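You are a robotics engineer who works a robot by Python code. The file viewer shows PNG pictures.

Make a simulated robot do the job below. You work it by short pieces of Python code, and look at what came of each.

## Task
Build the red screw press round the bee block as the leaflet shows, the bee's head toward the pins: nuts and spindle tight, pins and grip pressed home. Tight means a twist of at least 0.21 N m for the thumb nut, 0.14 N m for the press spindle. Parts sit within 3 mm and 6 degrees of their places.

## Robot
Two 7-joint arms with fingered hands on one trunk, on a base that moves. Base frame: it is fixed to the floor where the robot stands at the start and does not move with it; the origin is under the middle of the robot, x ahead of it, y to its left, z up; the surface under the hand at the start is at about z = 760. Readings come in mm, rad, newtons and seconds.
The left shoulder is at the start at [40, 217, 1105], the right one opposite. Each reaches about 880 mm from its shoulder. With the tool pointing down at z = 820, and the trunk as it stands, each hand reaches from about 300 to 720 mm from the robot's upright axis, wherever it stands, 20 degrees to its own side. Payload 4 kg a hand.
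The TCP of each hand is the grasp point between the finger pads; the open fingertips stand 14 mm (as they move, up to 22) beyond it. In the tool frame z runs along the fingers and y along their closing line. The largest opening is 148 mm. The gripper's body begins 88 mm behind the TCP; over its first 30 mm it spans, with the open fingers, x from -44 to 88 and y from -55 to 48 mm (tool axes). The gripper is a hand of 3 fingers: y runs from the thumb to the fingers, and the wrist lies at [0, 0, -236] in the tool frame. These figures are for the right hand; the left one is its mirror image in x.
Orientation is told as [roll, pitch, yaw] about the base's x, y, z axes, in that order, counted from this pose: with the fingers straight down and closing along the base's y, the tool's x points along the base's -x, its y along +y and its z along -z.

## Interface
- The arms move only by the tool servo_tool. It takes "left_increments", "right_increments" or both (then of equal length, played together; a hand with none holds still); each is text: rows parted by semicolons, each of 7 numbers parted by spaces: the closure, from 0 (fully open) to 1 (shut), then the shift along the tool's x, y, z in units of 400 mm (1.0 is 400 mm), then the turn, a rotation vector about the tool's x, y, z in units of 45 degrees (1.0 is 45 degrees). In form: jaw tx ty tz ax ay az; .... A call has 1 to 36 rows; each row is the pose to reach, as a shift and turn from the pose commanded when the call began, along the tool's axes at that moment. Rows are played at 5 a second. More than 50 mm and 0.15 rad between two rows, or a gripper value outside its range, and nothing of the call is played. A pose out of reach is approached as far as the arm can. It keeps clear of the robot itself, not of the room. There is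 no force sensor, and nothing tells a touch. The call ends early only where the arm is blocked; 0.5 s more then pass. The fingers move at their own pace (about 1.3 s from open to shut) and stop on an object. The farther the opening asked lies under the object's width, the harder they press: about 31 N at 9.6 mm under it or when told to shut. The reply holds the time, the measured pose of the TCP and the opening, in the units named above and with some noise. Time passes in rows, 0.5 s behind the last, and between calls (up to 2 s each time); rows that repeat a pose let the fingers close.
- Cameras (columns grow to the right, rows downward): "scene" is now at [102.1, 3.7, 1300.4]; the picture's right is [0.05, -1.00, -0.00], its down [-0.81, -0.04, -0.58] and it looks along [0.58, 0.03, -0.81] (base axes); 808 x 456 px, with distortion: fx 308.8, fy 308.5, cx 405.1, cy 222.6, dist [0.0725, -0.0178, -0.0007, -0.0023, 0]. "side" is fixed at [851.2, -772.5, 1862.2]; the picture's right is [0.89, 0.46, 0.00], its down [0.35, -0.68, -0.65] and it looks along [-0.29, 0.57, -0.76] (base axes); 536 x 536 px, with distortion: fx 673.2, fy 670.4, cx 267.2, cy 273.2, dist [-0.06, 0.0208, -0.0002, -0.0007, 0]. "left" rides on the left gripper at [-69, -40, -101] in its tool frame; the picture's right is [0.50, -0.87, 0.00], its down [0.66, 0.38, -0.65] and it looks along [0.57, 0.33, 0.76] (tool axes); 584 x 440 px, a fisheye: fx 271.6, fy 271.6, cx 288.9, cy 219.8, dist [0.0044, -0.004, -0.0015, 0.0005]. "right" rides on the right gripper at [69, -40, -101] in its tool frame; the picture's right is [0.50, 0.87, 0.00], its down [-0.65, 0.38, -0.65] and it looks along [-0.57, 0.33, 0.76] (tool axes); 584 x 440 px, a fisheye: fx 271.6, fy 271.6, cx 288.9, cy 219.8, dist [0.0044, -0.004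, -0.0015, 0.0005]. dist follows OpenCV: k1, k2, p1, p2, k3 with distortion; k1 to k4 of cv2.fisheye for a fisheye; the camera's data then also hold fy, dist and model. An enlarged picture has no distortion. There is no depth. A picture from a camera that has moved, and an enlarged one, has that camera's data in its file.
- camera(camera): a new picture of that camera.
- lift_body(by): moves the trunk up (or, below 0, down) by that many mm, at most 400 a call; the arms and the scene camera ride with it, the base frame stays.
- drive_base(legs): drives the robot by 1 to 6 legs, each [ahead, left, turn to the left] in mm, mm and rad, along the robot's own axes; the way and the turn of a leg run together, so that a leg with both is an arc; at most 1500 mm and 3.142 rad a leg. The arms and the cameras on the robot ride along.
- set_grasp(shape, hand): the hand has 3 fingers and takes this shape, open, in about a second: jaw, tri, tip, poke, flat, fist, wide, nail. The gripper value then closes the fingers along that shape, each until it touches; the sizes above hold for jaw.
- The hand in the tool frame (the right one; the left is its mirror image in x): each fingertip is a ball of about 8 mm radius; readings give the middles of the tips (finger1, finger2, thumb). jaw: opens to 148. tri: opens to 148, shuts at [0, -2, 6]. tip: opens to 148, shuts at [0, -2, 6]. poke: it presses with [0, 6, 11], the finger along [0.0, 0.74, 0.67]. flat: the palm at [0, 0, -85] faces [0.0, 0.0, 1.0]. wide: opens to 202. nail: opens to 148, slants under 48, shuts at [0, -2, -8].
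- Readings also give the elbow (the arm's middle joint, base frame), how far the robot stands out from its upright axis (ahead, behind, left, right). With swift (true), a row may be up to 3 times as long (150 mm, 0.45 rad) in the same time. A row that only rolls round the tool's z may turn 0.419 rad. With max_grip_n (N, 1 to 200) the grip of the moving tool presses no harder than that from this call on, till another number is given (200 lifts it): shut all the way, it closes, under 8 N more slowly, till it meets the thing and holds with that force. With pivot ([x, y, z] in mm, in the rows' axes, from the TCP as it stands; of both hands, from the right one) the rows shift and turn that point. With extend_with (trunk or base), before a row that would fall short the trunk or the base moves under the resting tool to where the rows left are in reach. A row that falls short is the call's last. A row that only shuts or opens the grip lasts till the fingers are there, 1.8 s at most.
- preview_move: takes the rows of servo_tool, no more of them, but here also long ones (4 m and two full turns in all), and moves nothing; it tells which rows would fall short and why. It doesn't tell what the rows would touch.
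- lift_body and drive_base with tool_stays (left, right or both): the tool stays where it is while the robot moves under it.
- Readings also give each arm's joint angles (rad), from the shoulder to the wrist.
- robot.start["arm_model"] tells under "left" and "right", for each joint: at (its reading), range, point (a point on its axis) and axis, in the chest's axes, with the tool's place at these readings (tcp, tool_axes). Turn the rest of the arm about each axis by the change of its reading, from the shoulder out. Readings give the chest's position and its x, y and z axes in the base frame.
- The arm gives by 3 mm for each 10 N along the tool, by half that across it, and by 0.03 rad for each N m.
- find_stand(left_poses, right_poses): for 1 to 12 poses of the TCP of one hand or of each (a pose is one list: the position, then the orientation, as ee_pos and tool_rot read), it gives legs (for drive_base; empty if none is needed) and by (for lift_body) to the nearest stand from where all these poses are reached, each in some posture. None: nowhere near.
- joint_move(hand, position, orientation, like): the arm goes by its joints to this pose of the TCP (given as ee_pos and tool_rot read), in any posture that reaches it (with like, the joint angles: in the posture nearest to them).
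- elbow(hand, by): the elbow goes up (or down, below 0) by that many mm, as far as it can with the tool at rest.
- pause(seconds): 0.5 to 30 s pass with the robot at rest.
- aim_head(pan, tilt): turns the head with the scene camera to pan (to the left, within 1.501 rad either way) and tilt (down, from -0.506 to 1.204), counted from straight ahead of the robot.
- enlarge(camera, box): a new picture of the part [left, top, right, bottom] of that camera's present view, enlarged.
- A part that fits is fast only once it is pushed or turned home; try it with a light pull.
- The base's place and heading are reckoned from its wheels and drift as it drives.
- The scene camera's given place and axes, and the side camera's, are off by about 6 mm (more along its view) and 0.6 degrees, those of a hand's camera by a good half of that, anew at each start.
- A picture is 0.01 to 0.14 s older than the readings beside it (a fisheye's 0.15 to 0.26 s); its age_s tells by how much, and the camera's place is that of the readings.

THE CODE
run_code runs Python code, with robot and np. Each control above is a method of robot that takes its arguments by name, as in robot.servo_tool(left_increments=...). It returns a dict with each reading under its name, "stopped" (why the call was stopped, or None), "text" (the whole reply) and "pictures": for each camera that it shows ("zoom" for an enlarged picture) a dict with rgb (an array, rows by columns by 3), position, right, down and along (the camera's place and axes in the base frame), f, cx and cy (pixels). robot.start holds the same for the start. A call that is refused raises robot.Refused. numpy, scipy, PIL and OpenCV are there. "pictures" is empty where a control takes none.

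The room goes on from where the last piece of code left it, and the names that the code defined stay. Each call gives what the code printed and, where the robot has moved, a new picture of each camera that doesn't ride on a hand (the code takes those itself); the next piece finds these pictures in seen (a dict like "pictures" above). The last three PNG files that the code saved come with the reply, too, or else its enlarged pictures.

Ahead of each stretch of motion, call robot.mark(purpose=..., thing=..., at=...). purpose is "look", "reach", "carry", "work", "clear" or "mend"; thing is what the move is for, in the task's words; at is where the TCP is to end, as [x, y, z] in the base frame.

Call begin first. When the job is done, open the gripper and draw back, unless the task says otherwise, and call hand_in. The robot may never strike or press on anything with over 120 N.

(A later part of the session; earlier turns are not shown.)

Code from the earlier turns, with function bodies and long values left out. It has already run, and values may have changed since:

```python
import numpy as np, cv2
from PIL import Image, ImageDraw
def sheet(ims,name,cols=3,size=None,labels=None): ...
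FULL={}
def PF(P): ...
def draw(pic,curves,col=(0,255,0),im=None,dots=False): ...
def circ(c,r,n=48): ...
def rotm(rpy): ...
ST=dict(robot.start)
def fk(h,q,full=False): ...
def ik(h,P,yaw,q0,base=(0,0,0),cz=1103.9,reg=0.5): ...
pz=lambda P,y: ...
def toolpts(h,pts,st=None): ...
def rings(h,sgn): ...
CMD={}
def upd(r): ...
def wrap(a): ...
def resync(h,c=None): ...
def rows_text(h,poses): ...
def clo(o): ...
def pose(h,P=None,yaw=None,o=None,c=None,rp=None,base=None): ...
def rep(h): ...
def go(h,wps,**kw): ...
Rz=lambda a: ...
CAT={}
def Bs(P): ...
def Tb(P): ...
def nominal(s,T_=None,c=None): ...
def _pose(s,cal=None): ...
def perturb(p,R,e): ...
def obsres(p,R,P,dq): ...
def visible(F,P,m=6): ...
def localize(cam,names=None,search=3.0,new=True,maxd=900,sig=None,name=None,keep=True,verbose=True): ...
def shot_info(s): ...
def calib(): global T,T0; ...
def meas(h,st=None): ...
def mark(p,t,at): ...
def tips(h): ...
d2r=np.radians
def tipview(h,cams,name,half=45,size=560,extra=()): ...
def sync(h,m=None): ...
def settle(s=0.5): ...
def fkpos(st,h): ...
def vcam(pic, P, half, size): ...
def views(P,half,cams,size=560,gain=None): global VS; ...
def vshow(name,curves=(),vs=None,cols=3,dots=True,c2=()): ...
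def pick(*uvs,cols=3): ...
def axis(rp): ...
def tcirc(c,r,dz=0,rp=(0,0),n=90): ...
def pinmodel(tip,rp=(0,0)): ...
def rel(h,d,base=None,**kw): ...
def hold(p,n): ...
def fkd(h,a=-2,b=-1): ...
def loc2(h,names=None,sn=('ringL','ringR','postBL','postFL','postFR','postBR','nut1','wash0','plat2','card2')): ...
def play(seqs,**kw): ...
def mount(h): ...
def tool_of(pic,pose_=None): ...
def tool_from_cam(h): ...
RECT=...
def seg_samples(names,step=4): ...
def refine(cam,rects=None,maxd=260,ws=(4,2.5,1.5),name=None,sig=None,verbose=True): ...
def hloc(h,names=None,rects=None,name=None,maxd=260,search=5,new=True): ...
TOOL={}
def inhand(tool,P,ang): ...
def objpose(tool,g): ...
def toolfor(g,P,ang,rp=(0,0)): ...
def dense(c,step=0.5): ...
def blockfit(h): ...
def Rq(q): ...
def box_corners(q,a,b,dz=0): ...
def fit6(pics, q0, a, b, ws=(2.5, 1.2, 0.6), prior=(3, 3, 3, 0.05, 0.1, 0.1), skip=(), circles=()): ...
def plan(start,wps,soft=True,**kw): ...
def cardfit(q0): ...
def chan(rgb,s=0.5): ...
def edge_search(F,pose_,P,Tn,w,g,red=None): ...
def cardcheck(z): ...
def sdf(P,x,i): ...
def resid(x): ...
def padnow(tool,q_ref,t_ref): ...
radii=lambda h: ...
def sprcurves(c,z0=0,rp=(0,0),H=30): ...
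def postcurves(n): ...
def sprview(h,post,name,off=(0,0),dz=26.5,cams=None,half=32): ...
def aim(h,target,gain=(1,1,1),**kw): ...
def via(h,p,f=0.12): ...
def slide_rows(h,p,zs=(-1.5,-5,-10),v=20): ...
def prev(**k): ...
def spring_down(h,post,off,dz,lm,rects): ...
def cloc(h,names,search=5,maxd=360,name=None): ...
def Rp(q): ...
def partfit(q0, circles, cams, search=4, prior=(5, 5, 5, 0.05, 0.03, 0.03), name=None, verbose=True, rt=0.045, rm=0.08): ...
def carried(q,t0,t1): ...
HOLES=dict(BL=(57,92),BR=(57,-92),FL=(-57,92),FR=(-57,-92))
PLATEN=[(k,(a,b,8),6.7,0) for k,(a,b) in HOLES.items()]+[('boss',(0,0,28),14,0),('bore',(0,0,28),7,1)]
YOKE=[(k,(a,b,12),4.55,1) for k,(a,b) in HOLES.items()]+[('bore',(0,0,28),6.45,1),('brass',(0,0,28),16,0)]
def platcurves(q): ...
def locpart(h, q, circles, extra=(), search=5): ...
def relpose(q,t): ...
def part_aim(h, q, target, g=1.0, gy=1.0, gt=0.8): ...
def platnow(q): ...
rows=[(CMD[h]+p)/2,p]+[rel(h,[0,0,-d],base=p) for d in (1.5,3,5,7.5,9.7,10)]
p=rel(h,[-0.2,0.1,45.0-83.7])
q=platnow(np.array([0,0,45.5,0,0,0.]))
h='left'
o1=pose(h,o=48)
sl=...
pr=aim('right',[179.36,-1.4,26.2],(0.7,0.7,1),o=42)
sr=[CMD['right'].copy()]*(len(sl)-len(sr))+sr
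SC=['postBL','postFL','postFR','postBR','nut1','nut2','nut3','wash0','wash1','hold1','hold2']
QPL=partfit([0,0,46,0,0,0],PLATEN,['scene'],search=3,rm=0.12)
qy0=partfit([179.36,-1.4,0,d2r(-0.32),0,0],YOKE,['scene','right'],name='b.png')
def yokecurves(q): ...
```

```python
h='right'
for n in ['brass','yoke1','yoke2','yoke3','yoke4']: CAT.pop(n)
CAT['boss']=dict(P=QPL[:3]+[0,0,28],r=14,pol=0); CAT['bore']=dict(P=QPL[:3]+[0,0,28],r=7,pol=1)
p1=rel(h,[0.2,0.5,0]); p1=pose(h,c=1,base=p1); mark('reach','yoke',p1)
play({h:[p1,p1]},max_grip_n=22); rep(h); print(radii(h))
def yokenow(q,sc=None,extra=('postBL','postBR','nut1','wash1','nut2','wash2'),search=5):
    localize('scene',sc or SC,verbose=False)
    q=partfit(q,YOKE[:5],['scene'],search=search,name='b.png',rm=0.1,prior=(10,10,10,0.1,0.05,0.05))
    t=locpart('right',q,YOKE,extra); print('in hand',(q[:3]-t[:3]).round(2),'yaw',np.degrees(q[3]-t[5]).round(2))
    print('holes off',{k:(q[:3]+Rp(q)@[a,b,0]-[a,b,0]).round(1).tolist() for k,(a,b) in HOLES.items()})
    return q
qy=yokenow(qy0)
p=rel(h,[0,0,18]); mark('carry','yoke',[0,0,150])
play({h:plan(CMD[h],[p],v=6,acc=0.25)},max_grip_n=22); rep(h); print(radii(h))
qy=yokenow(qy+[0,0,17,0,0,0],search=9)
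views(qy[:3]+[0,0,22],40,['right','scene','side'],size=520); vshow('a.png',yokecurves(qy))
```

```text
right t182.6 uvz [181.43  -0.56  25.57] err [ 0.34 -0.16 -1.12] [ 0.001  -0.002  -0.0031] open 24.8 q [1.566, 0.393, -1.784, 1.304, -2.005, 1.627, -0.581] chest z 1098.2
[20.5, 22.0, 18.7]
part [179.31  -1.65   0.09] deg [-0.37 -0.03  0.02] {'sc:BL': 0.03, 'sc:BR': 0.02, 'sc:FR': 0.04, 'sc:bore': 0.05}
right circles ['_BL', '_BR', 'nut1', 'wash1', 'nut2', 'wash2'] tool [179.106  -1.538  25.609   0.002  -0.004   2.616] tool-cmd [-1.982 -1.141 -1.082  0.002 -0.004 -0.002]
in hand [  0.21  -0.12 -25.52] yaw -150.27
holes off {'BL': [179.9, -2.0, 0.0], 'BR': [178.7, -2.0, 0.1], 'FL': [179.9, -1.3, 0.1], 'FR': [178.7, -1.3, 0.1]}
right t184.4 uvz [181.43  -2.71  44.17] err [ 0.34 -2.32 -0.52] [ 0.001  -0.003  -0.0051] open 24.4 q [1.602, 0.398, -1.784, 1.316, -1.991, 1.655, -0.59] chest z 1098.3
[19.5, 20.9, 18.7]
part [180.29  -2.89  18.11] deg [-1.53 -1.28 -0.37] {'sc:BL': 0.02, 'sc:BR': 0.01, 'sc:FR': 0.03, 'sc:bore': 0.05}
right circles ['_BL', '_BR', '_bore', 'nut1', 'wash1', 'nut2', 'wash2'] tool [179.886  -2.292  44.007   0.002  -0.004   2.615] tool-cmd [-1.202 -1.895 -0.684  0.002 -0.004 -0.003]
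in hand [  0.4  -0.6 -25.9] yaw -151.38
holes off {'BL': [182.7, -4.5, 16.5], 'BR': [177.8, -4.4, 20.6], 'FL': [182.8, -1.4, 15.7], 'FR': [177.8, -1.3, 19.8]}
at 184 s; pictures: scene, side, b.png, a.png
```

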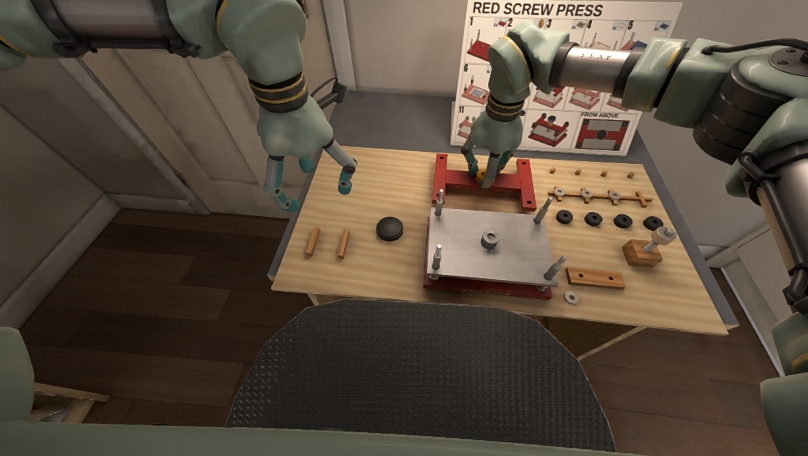

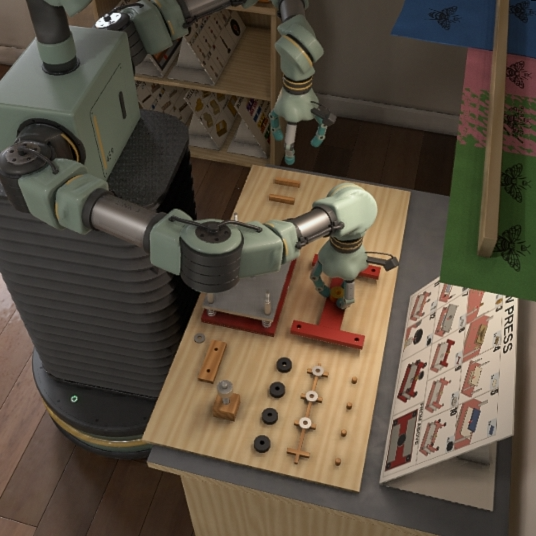

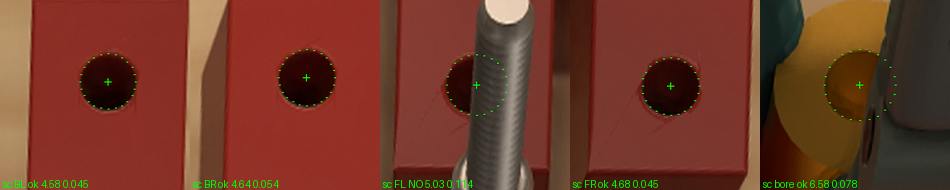

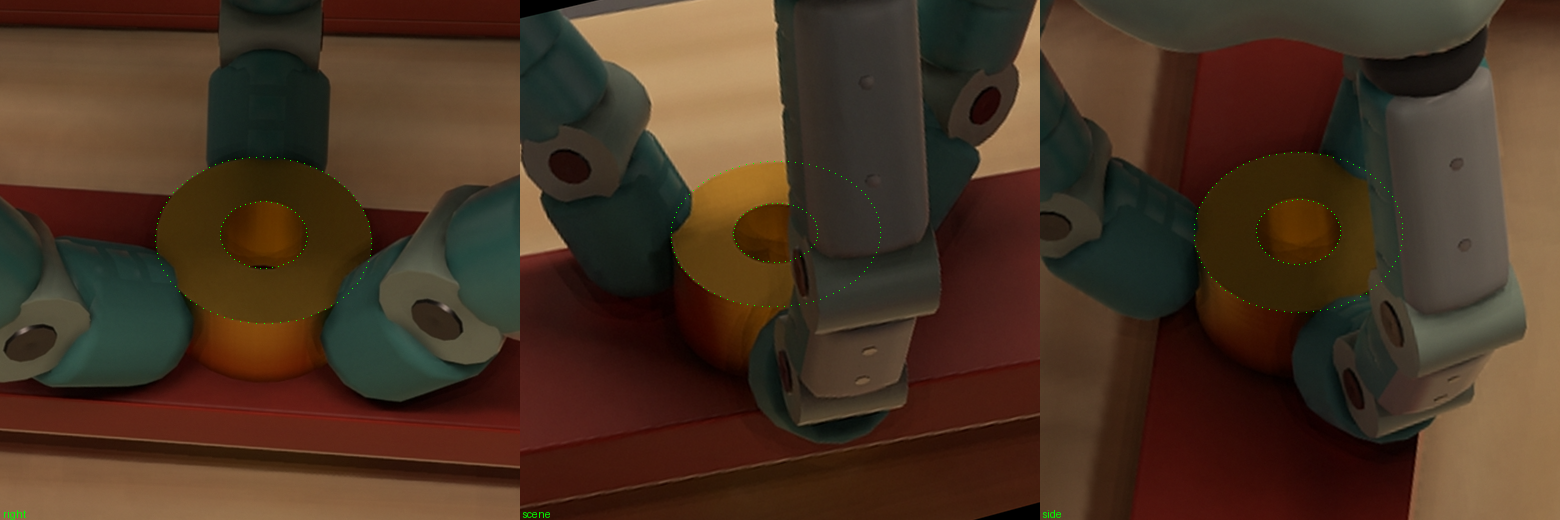

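```python
pe=part_aim(h,qy,[0,0,126,0],gt=0.9); print(pe.round(3))
w1=pose(h,[pe[0]+168,pe[1],pe[2]+10]); w1[3:6]=(w1[3:6]+pe[3:6])/2; w2=rel(h,[0,0,10],base=pe)
sr=plan(CMD[h],[w1,w2,pe],v=28,acc=0.2,rnd=40,vend=0.06); print(np.array(sr)[:,[0,2]].round(0).tolist())
prev(right=sr); mark('carry','yoke',pe)
play({h:sr},max_grip_n=22); rep(h); print(radii(h))
SY=['nut1','nut2','nut3','nut4','wash0','wash1','wash2','wash3','hold1','hold2']
qy=yokenow(np.array([0,0,126,0,0,0.]),SY,('nut1','nut2','wash1','wash2'),search=8)
views([0,0,120],135,['scene','side'],size=750); vshow('a.png',yokecurves(qy),cols=2,c2=sum([postcurves('post'+k) for k in HOLES],[]))
```

```text
[  0.931   1.963 152.591  -0.015  -0.015   2.645   1.   ]
[[181.0, 50.0], [179.0, 60.0], [178.0, 76.0], [176.0, 96.0], [173.0, 122.0], [165.0, 147.0], [144.0, 161.0], [118.0, 163.0], [92.0, 163.0], [66.0, 163.0], [44.0, 163.0], [26.0, 162.0], [12.0, 162.0], [2.0, 159.0], [1.0, 154.0], [1.0, 153.0], [1.0, 153.0]]
rows {'right': 17} ok
right t188.1 uvz [  1.31   0.04 153.87] err [ 0.38 -1.93  1.28] [ 0.005  -0.0023 -0.004 ] open 23.8 q [1.806, 0.611, -1.653, 2.107, -1.939, 1.813, -0.112] chest z 1097.5
[19.0, 20.9, 19.9]
part [  0.09   0.95 127.1 ] deg [-0.6  -0.95  0.27] {'sc:BL': 0.01, 'sc:BR': 0.0, 'sc:FR': 0.01, 'sc:bore': 0.02}
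right circles ['_BL', '_BR', '_bore', 'nut1', 'nut2'] tool [ -0.406   0.89  153.192  -0.007  -0.017   2.643] tool-cmd [-1.337 -1.073  0.6    0.008 -0.002 -0.002]
in hand [  0.49   0.06 -26.09] yaw -152.0
holes off {'BL': [1.0, 0.3, 125.3], 'BR': [-0.9, 0.4, 128.4], 'FL': [1.0, 1.5, 125.8], 'FR': [-0.9, 1.6, 128.9]}
at 188 s; pictures: scene, side, b.png, a.png
```

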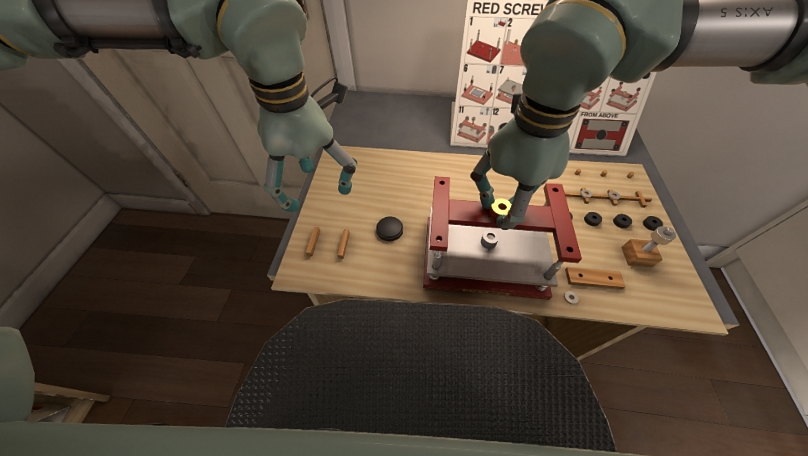

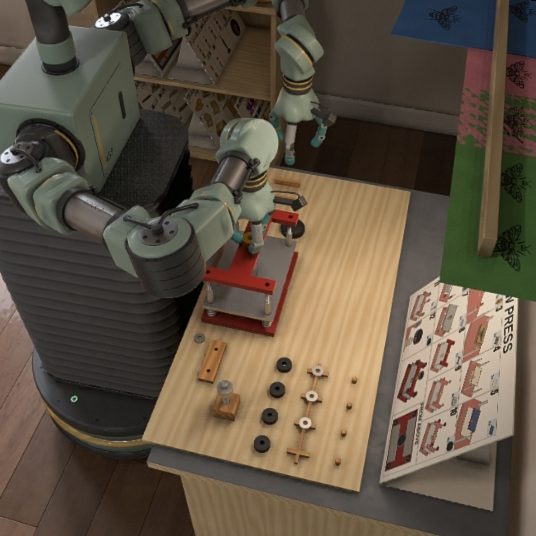

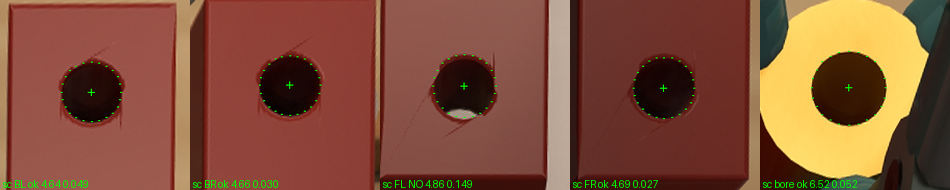

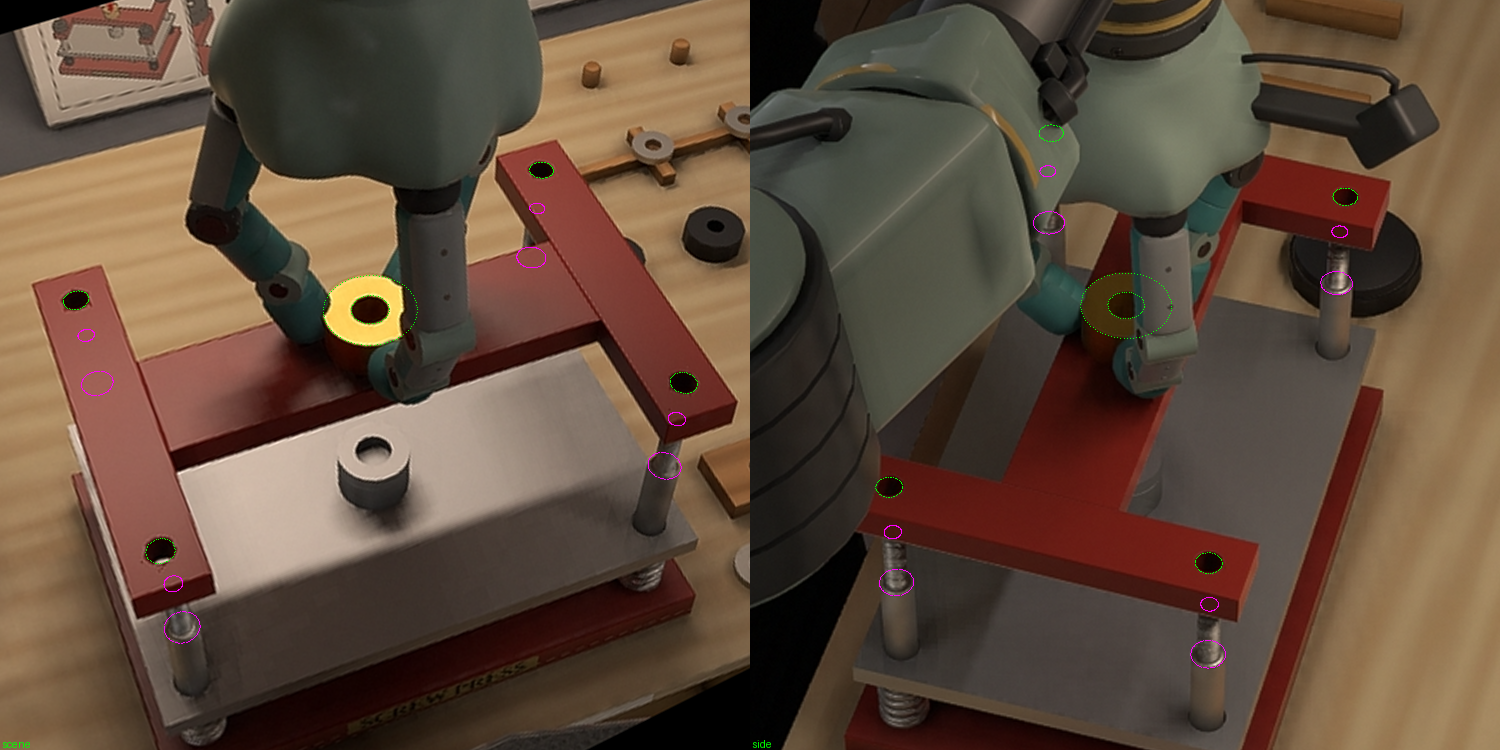

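```python
def yokenow(q,sc=None,extra=('nut1','nut2','wash1','wash2'),search=4):
    localize('scene',sc or SY,verbose=False)
    q=partfit(q,YOKE[:5],['scene','side'],search=search,name='b.png',rm=0.08,prior=(10,10,10,0.1,0.05,0.05))
    t=locpart('right',q,YOKE,extra); print('in hand',(q[:3]-t[:3]).round(2),'yaw',np.degrees(q[3]-t[5]).round(2))
    print('holes off',{k:(q[:3]+Rp(q)@[a,b,0]-[a,b,0]).round(1).tolist() for k,(a,b) in HOLES.items()})
    return q
qy=yokenow(qy)
p=part_aim(h,qy,[0,0,122,0],g=0.8,gy=0.9,gt=0.9); print((p-CMD[h]).round(3)); mark('carry','yoke',p)
play({h:plan(CMD[h],[p],v=3,w=0.01)},max_grip_n=22); rep(h); print(radii(h))
qy=yokenow(np.array([0,0,122,0,0,0.]))
```

```text
part [  0.07   1.03 127.18] deg [-0.63 -1.    0.27] {'sc:BL': 0.06, 'sc:BR': 0.07, 'sc:FR': 0.05, 'sc:bore': 0.1, 'si:BL': 0.1, 'si:BR': 0.07, 'si:FR': 0.14, 'si:bore': 0.07}
right circles ['_BL', '_BR', '_bore', 'nut1', 'nut2'] tool [ -0.442   0.941 153.213  -0.008  -0.016   2.642] tool-cmd [-1.373 -1.022  0.622  0.007 -0.001 -0.003]
in hand [  0.52   0.09 -26.03] yaw -152.0
holes off {'BL': [1.1, 0.4, 125.3], 'BR': [-0.9, 0.4, 128.5], 'FL': [1.1, 1.6, 125.8], 'FR': [-0.9, 1.7, 129.0]}
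[-0.168 -1.238 -5.189 -0.016 -0.004  0.01   0.   ]
right t189.5 uvz [  1.65  -1.17 148.87] err [ 0.88 -1.9   1.47] [ 0.0028 -0.0037 -0.0051] open 23.8 q [1.789, 0.627, -1.653, 2.119, -1.951, 1.789, -0.11] chest z 1097.5
[19.0, 20.9, 19.9]
part [  0.03   0.62 121.13] deg [-0.15 -0.02  0.  ] {'sc:BL': 0.16, 'sc:BR': 0.06, 'sc:FR': 0.02, 'sc:bore': 0.09, 'si:BL': 0.08, 'si:BR': 0.07, 'si:FR': 0.08, 'si:bore': 0.03}
right circles ['_BL', '_BR', '_bore', '_brass', 'nut1', 'nut2'] tool [ -0.598  -0.004 147.165  -0.027  -0.022   2.651] tool-cmd [-1.362 -0.729 -0.237  0.003 -0.004 -0.004]
in hand [  0.63   0.63 -26.03] yaw -152.06
holes off {'BL': [0.3, 0.5, 121.1], 'BR': [-0.2, 0.5, 121.2], 'FL': [0.3, 0.8, 121.1], 'FR': [-0.2, 0.8, 121.2]}
at 189 s; pictures: scene, side, b.png
```

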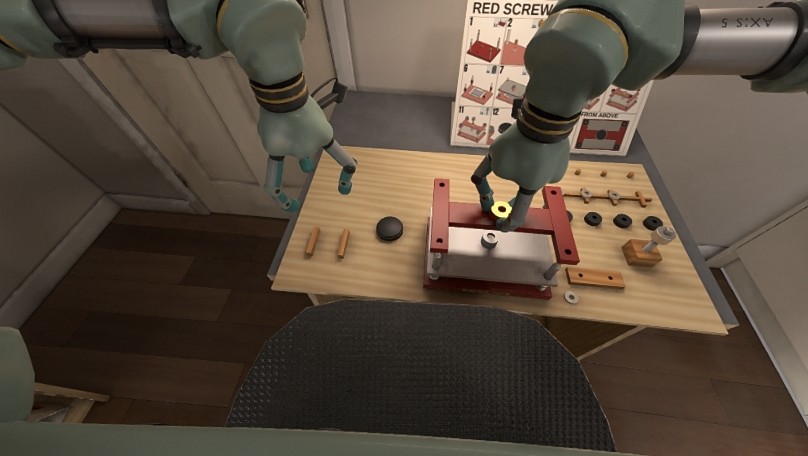

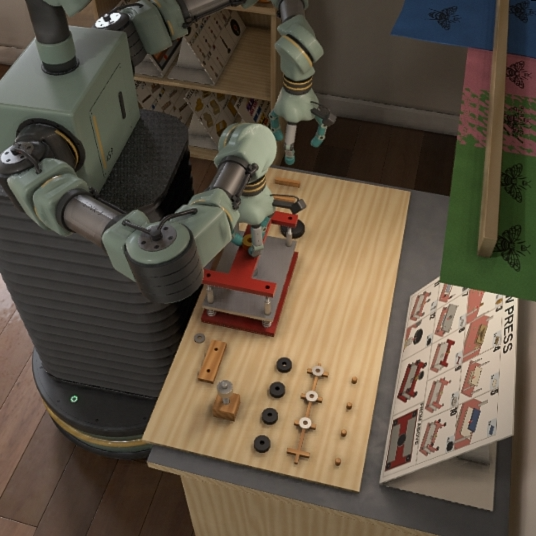

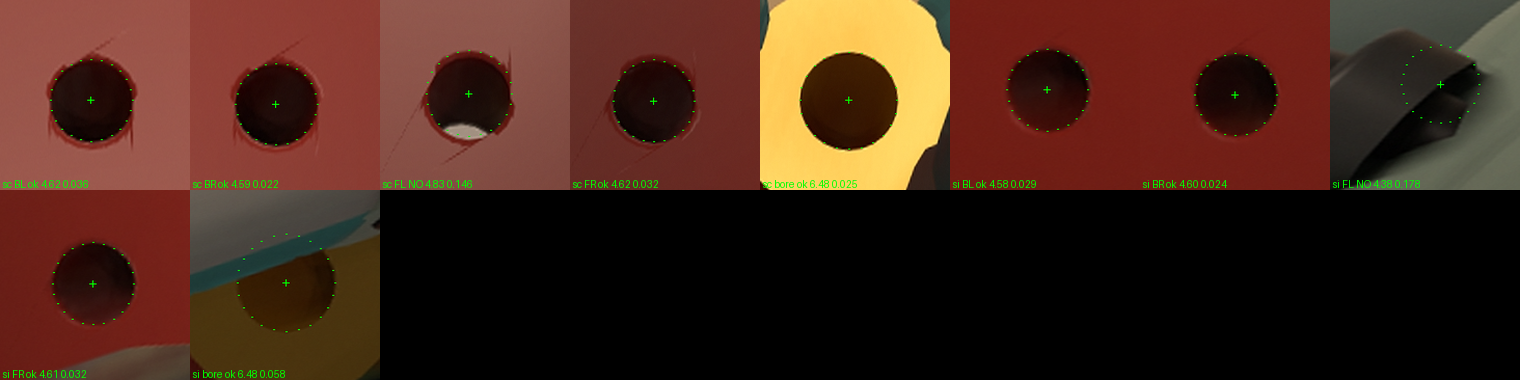

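```python
p=rel(h,[0,-0.4,-1]); rows=[p]+[rel(h,[0,0,-d],base=p) for d in (1.5,3,5,7,7.3)]
mark('carry','yoke',[0,0,117])
play({h:rows},max_grip_n=22); rep(h); print(radii(h))
qy=yokenow(np.array([0,0,113.5,0,0,0.]))
```

```text
right t191.1 uvz [  1.77  -1.51 139.77] err [ 1.01 -1.83  0.67] [ 0.0028 -0.0037 -0.0031] open 24.1 q [1.775, 0.63, -1.66, 2.126, -1.965, 1.78, -0.103] chest z 1097.5
[20.0, 20.4, 19.9]
part [  0.14  -0.42 113.41] deg [-0.17 -0.13 -0.03] {'sc:BL': 0.01, 'sc:BR': 0.04, 'sc:FL': 0.08, 'sc:FR': 0.01, 'sc:bore': 0.06, 'si:BL': 0.09, 'si:BR': 0.04, 'si:FR': 0.05, 'si:bore': 0.02}
right circles ['_BL', '_BR', '_bore', 'nut1', 'nut2'] tool [ -0.534  -1.102 139.474  -0.027  -0.024   2.652] tool-cmd [-1.297 -1.427  0.372  0.004 -0.006 -0.003]
in hand [  0.67   0.68 -26.06] yaw -152.1
holes off {'BL': [0.4, -0.6, 113.2], 'BR': [-0.1, -0.6, 113.7], 'FL': [0.4, -0.3, 113.2], 'FR': [-0.1, -0.2, 113.6]}
at 191 s; pictures: scene, side, b.png
```

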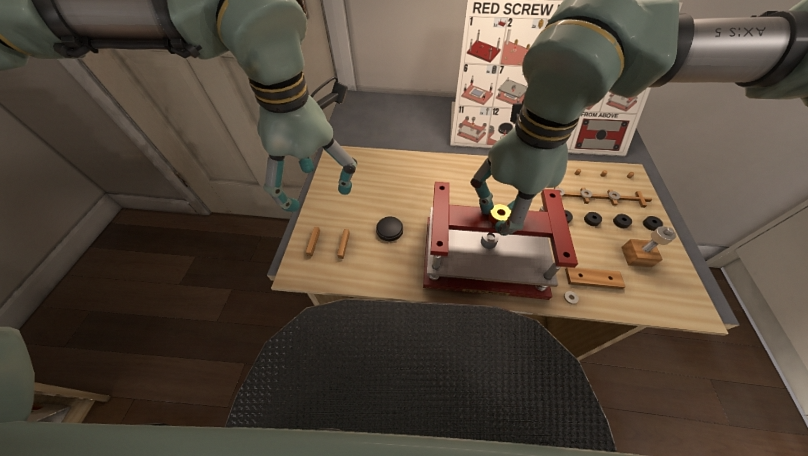

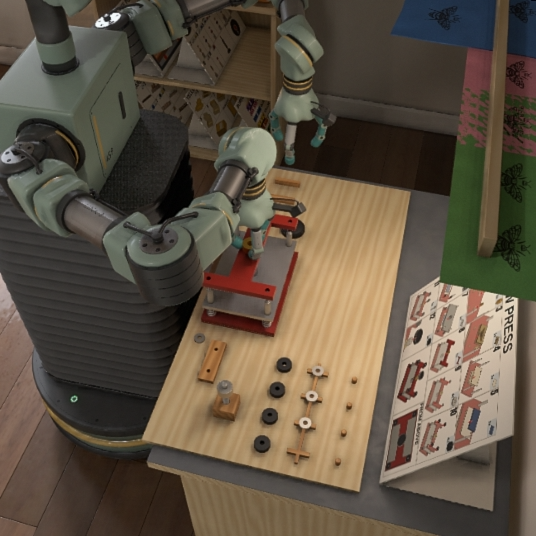

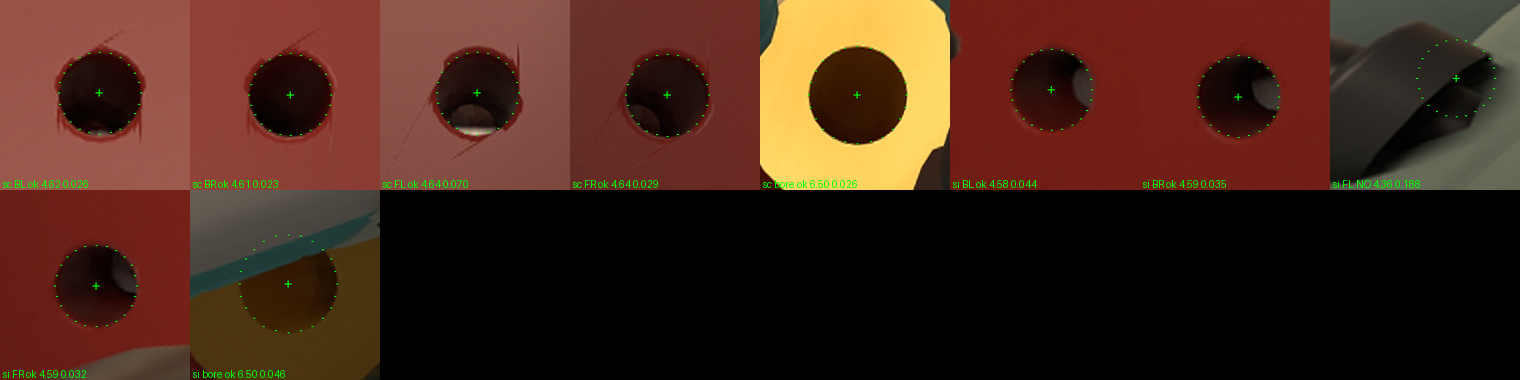

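```python
p=rel(h,[0,0.3,90.0-113.4]); mark('carry','yoke',p)
play({h:plan(CMD[h],[p],v=7,acc=0.34,vend=0.1)},max_grip_n=22); rep(h); print(radii(h))
qy=yokenow(np.array([0,0,91,0,0,0.]))
ims=[]
for n,P in [('w0',[-66.25,-148.1,2]),('w1',[175,-170,10]),('n1',[110,-170,6])]:
    for v in views(P,26,['scene','side'],size=520): ims.append(v.rgb)
sheet([ims[i] for i in (0,2,4,1,3,5)],'a.png',3)
```

```text
right t192.8 uvz [  0.81  -0.36 117.57] err [ 0.05 -0.98  1.87] [ 0.0028 -0.0037 -0.0051] open 24.0 q [1.73, 0.628, -1.681, 2.136, -2.007, 1.747, -0.075] chest z 1097.5
[19.0, 20.4, 19.9]
part [-0.38  0.3  91.01] deg [-0.   -0.01 -0.02] {'sc:bore': 0.08, 'si:bore': 0.08}
right circles ['_bore', 'nut1', 'nut2'] tool [ -1.189  -0.379 117.041  -0.028  -0.022   2.651] tool-cmd [-1.952 -1.004  1.338  0.002 -0.004 -0.004]
in hand [  0.81   0.68 -26.03] yaw -151.88
holes off {'BL': [-0.4, 0.3, 91.0], 'BR': [-0.4, 0.3, 91.0], 'FL': [-0.4, 0.3, 91.0], 'FR': [-0.4, 0.3, 91.0]}
at 193 s; pictures: scene, side, b.png, a.png
```

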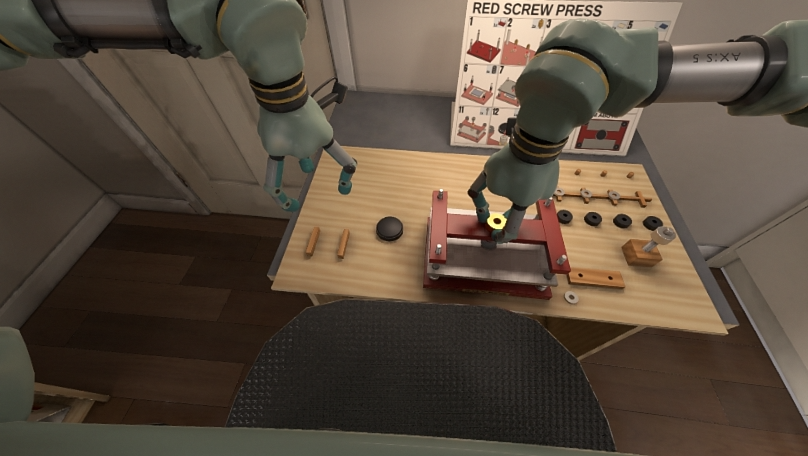

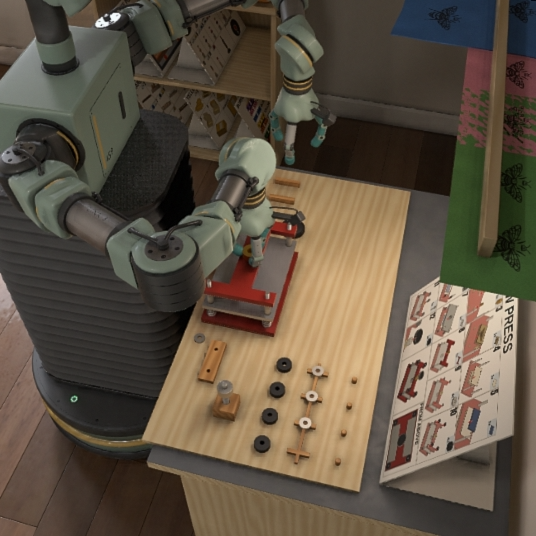

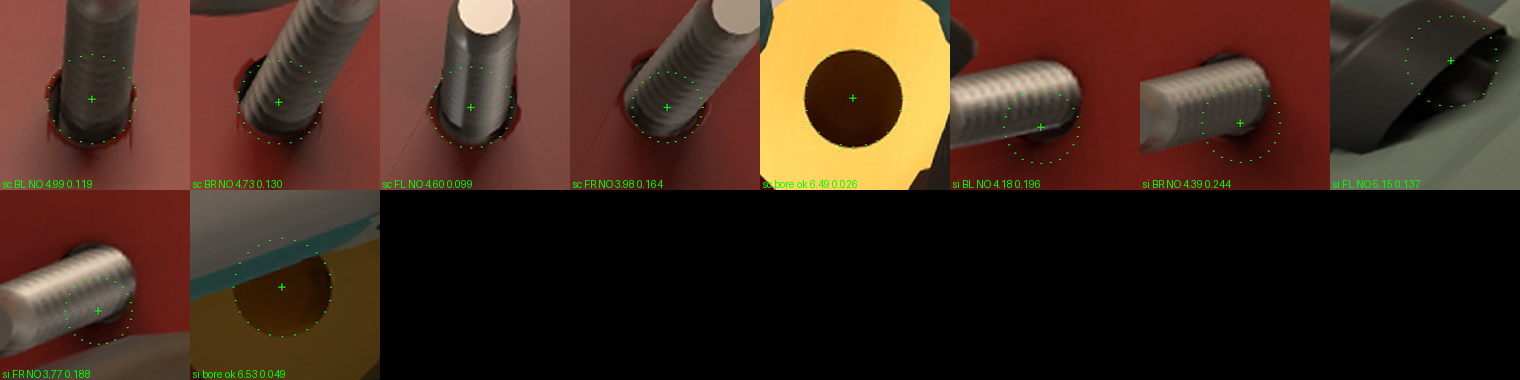

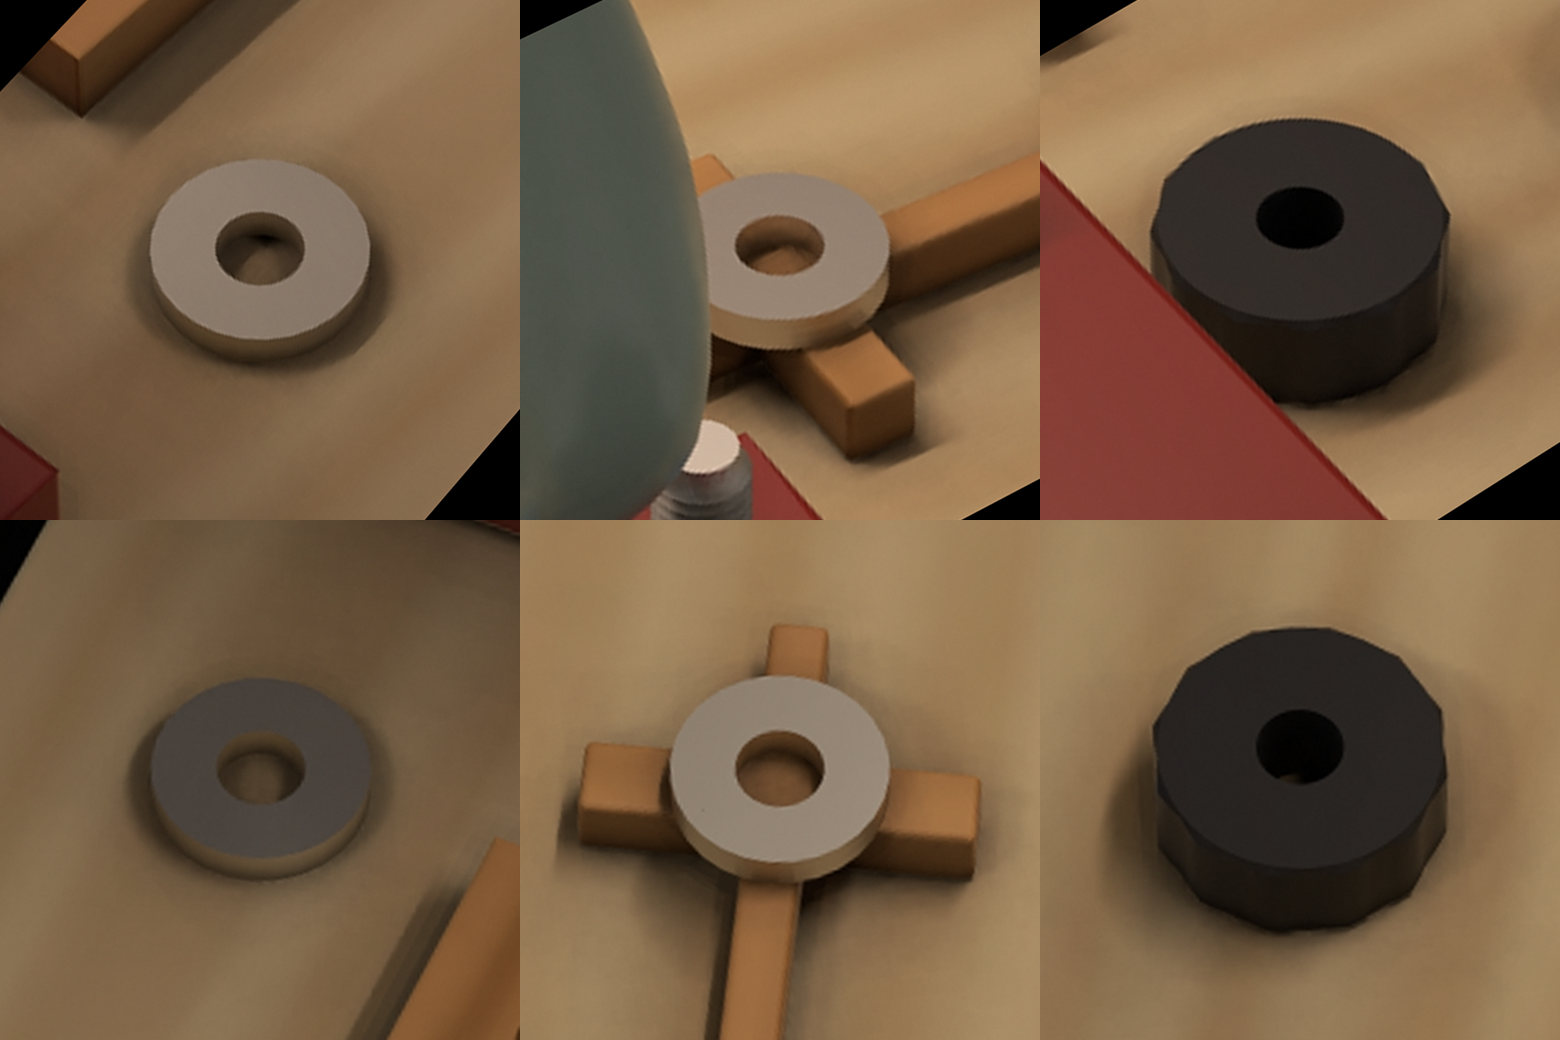

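```python
QY=qy.copy(); CAT.pop('boss'); CAT.pop('bore'); CAT['brass']=dict(P=np.array([-0.38,0.3,119.0]),r=6.48,pol=1)
h='right'; CMD[h][:3]+=[-1.3,-1.0,0.3]
o1=pose(h,o=46); o1[2]+=0.8
sr=[o1]+plan(o1,[pose(h,[0,-2,156],base=o1,rp=(0,0)),pose(h,[120,-120,156],d2r(115),rp=(0,0),o=60),pose(h,[175,-170,75],d2r(105),rp=(0,0),o=80)],rnd=25)
prev(right=sr); mark('clear','yoke',sr[4]); mark('reach','washer',sr[-1])
play({h:sr}); rep(h)
r=upd(robot.set_grasp(shape='nail',hand='right')); print(r['text'][:1500]); CMD[h][6]=0
p=pose(h,[175,-170,38],o=34); mark('reach','washer',p)
play({h:plan(CMD[h],[p],v=12)},max_grip_n=5); rep(h); print(ST['right_fingertips'])
RW=['wash2','wash3','nut1','nut2','nut3','nut4','postBR','postFR','hold1','hold2']
t=cloc(h,RW+['wash1']); SC=['postBL','postFL','postFR','postBR','brass','nut2','nut3','wash0','hold1','hold2']; localize('scene',SC)
views(t[:3]+[0,0,0],55,['right','scene','side'],size=520); vshow('a.png',[])
Image.fromarray(FULL['right'].rgb).resize((1168,880),Image.LANCZOS).save('c.png')
```

```text
rows {'right': 13} ok
right t196.9 uvz [ 177.2  -171.6    73.27] err [ 2.2  -1.6  -1.73] [ 0.002  -0.002   0.0033] open 79.2 q [1.649, 0.744, -1.765, 1.388, -2.018, 1.731, -0.117] chest z 1097.5
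clock: 197.8
left_ee_pos: [374.2, 286.6, 921.1]
left_tool_rot: [0.001, 0.005, 0.233]
left_grip_width: 75.1
left_shape: jaw
left_fingertips: [[-40.5, 22.6, 6.2], [38.6, 22.5, 6.1], [0.0, -45.4, 6.5]]
left_joint angles: [1.857, 0.707, -1.752, 2.019, -1.932, 1.791, -0.885]
left_elbow: [195.5, 506.4, 1177.8]
right_ee_pos: [634.1, -135.7, 843.7]
right_tool_rot: [0.002, -0.002, 2.066]
right_grip_width: 141.4
right_shape: nail
right_fingertips: [[69.2, 40.4, 6.6], [-70.5, 41.0, 6.4], [0.1, -82.0, 5.4]]
right_joint angles: [1.651, 0.744, -1.765, 1.388, -2.018, 1.731, -0.117]
right_elbow: [436.0, -335.4, 1117.0]
trunk travel left (down, up): [-269.0, 237.0]
robot x, y, heading: [0.8, 1.5, 0.273]
stands out: [664.0, 276.0, 499.0, 515.0]
chest position: [4.8, 1.0, 1097.5]
chest axes: [[0.9622, 0.2721, -0.0048], [-0.2721, 0.9623, 0.0003], [0.0047, 0.001, 1.0]]
head pan, tilt: [0.051, 0.946]
right t201.2 uvz [ 177.08 -169.52   38.67] err [2.08 0.48 0.67] [ 0.002  -0.002   0.0033] open 35.5 q [1.576, 0.738, -1.758, 1.377, -2.032, 1.662, -0.086] chest z 1097.5
[[21.7, 13.3, -7.8], [-20.6, 13.4, -8.1], [0.5, -25.0, -8.4]]
right circles ['wash2', 'wash3', 'nut1', 'nut3', 'nut4', 'wash1'] tool [ 174.595 -170.4     37.384    0.002   -0.005    1.836] tool-cmd [-0.405 -0.4   -0.616  0.002 -0.005  0.004]
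loc scene 10 shift [-0.1  -0.22 -0.01] [-0.      0.0001  0.0004] res 0.04
at 201 s; pictures: scene, side, a.png, c.png
```

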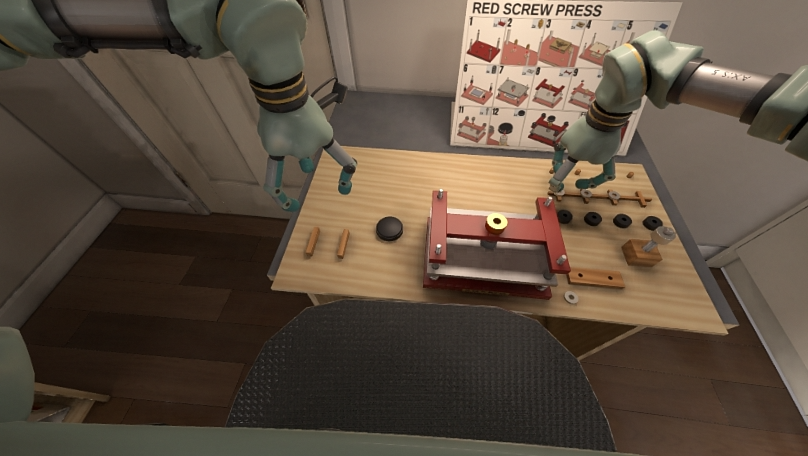

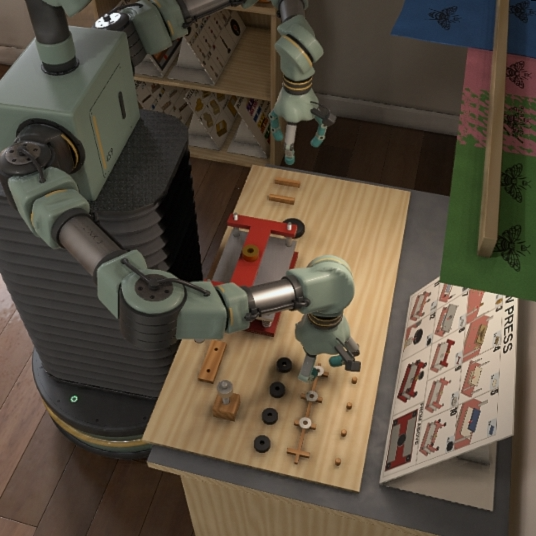

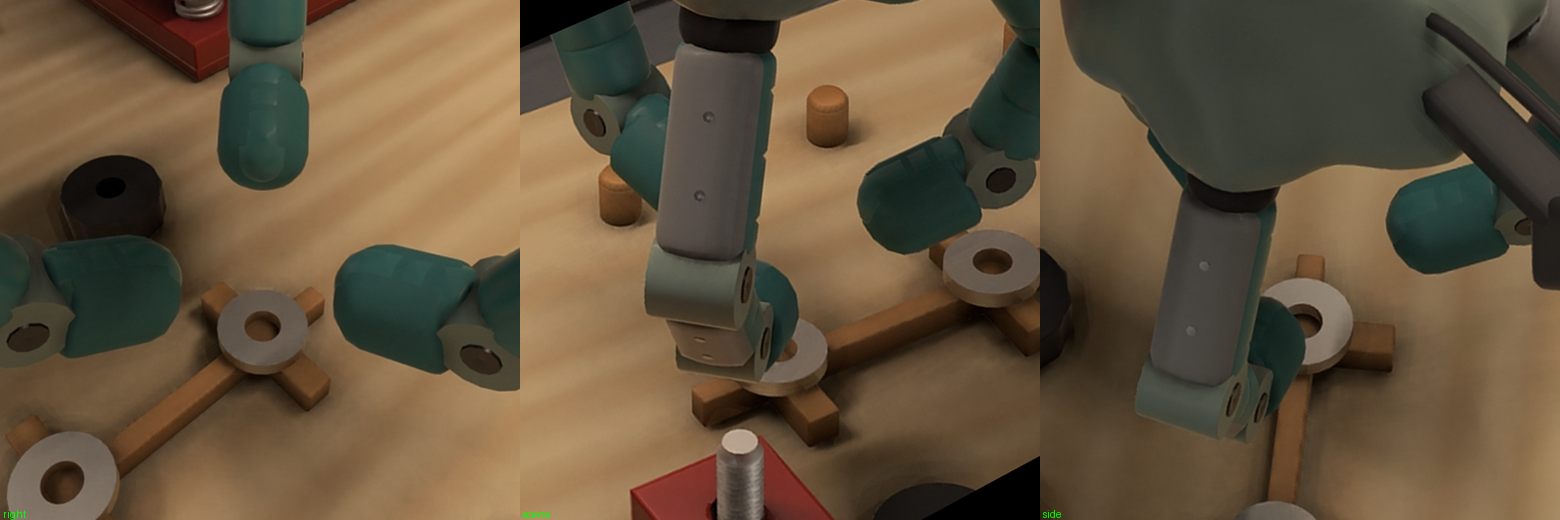

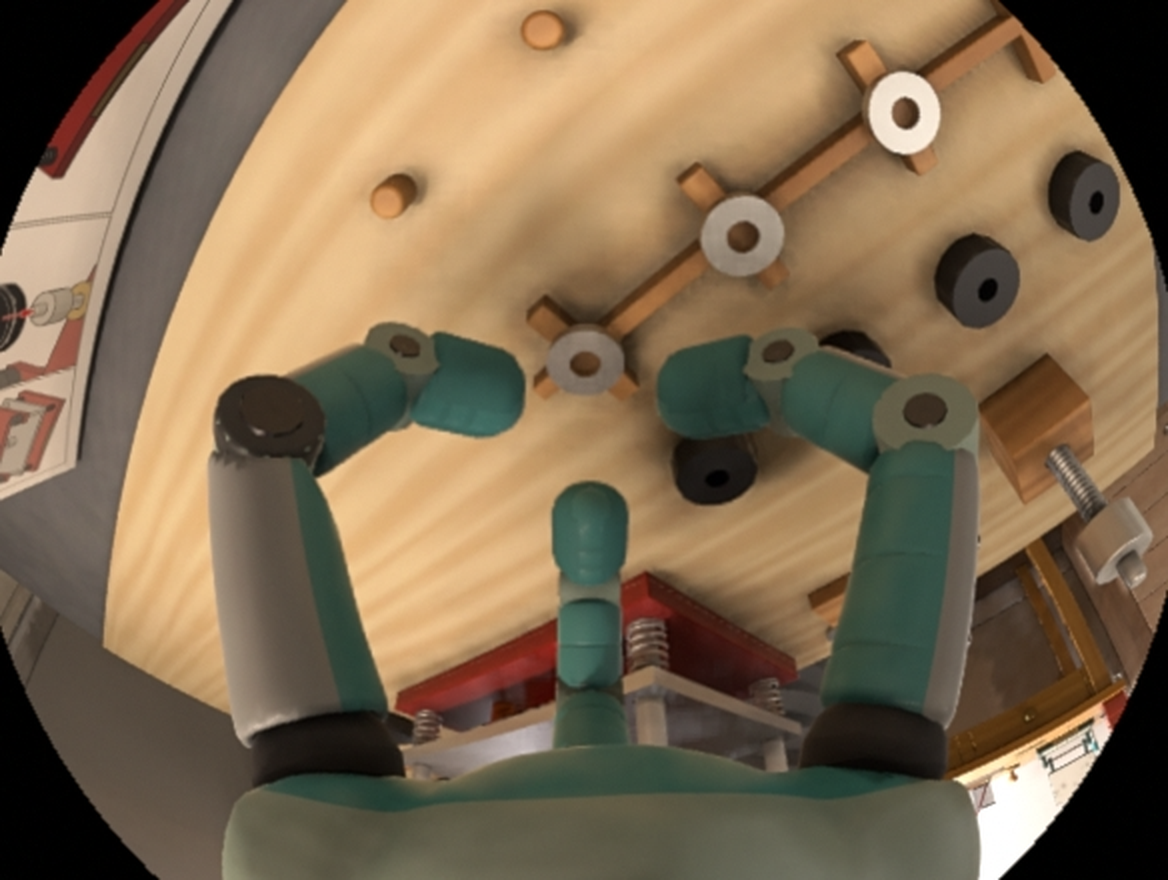

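```python
t=TOOL['right']; Tt=t[:3]+np.array(ST['right_fingertips'])@rotm(t[3:]).T; print(Tt.round(1))
ims=[];labs=[]
for i,cams in [(0,['right','scene']),(2,['right','side']),(1,['right','left'])]:
    for c in cams:
        try:
            v=views(Tt[i],22,[c],size=520,gain=0.7)[0]
            e=Tt[i]-t[:3]; e[2]=0; e/=np.linalg.norm(e)
            cur=[np.array([Tt[i]+e*a+[0,0,b] for a in np.arange(-12,12.1,0.5)]) for b in (-12,-8,-4,0,4,8)]+[np.array([Tt[i]+e*a+[0,0,b] for b in np.arange(-12,12.1,0.5)]) for a in (-8,0,8)]
            ims.append(draw(v,cur,dots=True)); labs.append('%d %s'%(i,c))
        except Exception as ex: print(ex)
sheet(ims,'a.png',3,None,labs)
```

```text
[[ 167.5 -194.9   45.1]
 [ 156.3 -154.1   45.6]
 [ 198.9 -164.4   45.7]]
-16 is not a number from 0 to 440
at 201 s; pictures: a.png
```

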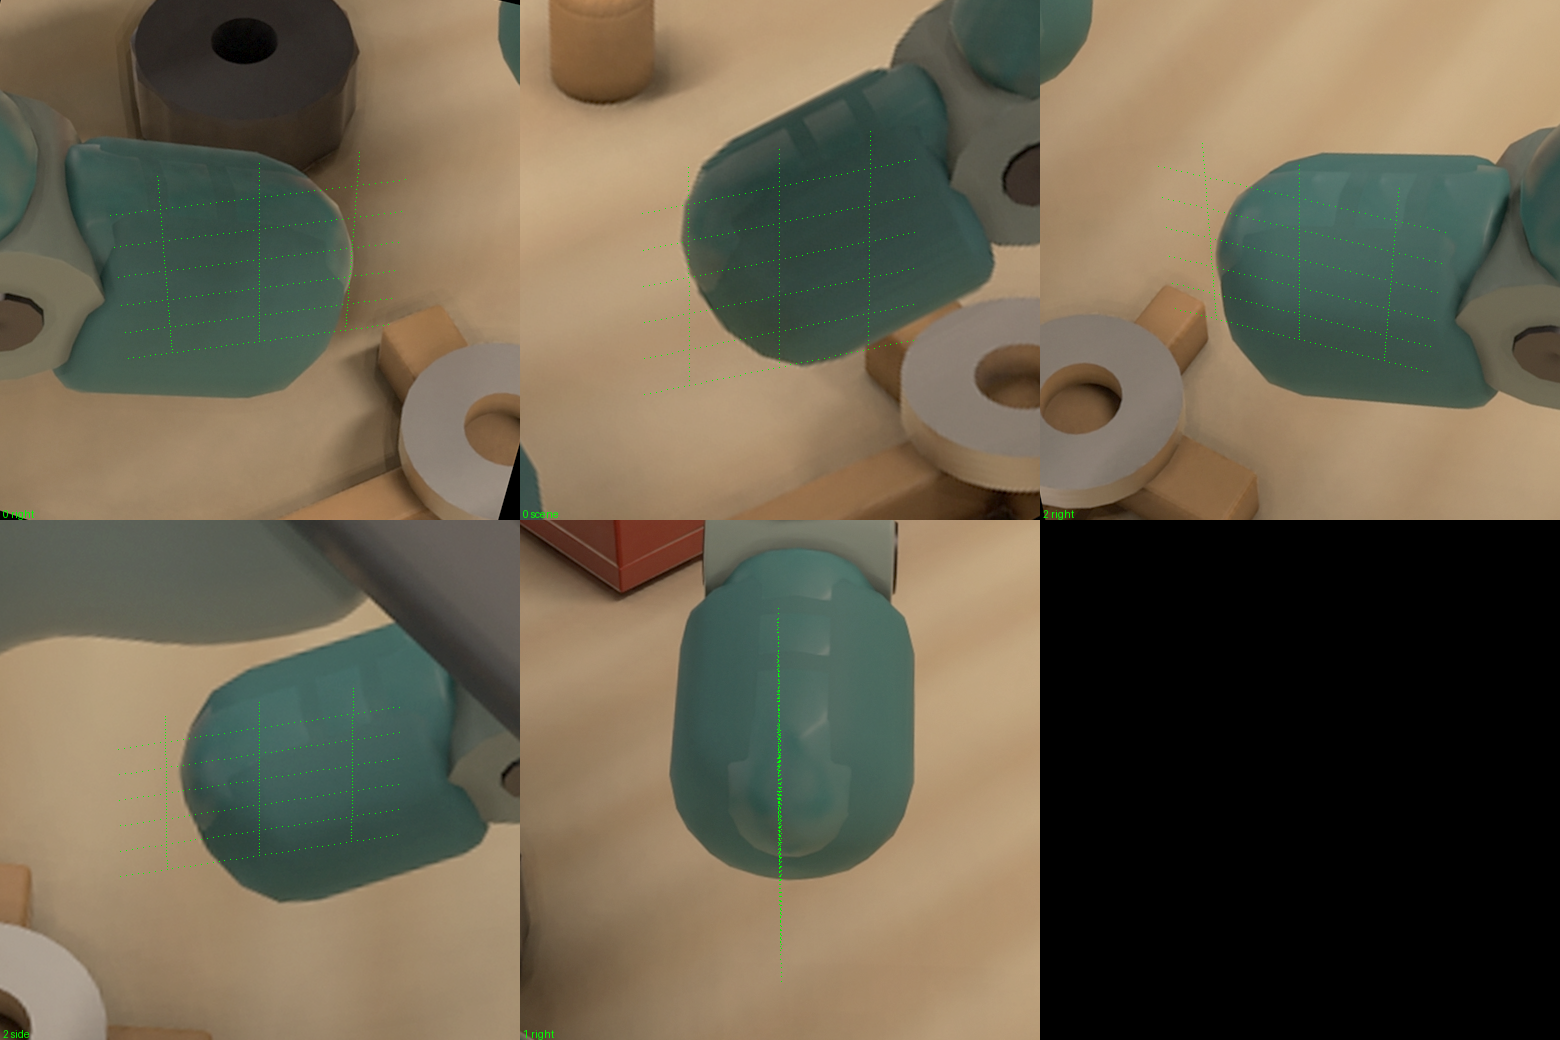

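```python
p=aim(h,[175,-170,9.3],(0.7,0.7,1)); mark('reach','washer',p)
play({h:plan(CMD[h],[p],v=12)},max_grip_n=5); rep(h); print(ST['right_fingertips'])
t=cloc(h,RW+['wash1']); localize('scene',SC)
def wcurves(c,rp=(0,0)): return [tcirc(c,11,4,rp),tcirc(c,4.4,4,rp),tcirc(c,11,0,rp)]
views([175,-170,12],36,['right','scene','side'],size=520,gain=0.8); vshow('a.png',wcurves([175,-170,8]))
```

```text
right t202.7 uvz [ 176.66 -172.19    9.27] err [ 1.37 -2.47 -0.64] [ 0.002  -0.002   0.0033] open 35.5 q [1.52, 0.73, -1.754, 1.353, -2.039, 1.609, -0.073] chest z 1097.5
[[21.7, 13.3, -7.8], [-20.6, 13.4, -8.1], [0.5, -25.0, -8.4]]
right circles ['wash2', 'wash3', 'nut1', 'nut3', 'wash1'] tool [ 174.99  -170.083    9.841    0.003   -0.006    1.836] tool-cmd [-0.294 -0.362 -0.075  0.003 -0.006  0.004]
loc scene 10 shift [-0.12 -0.29 -0.02] [-0.      0.0001  0.0003] res 0.03
at 203 s; pictures: scene, side, a.png
```

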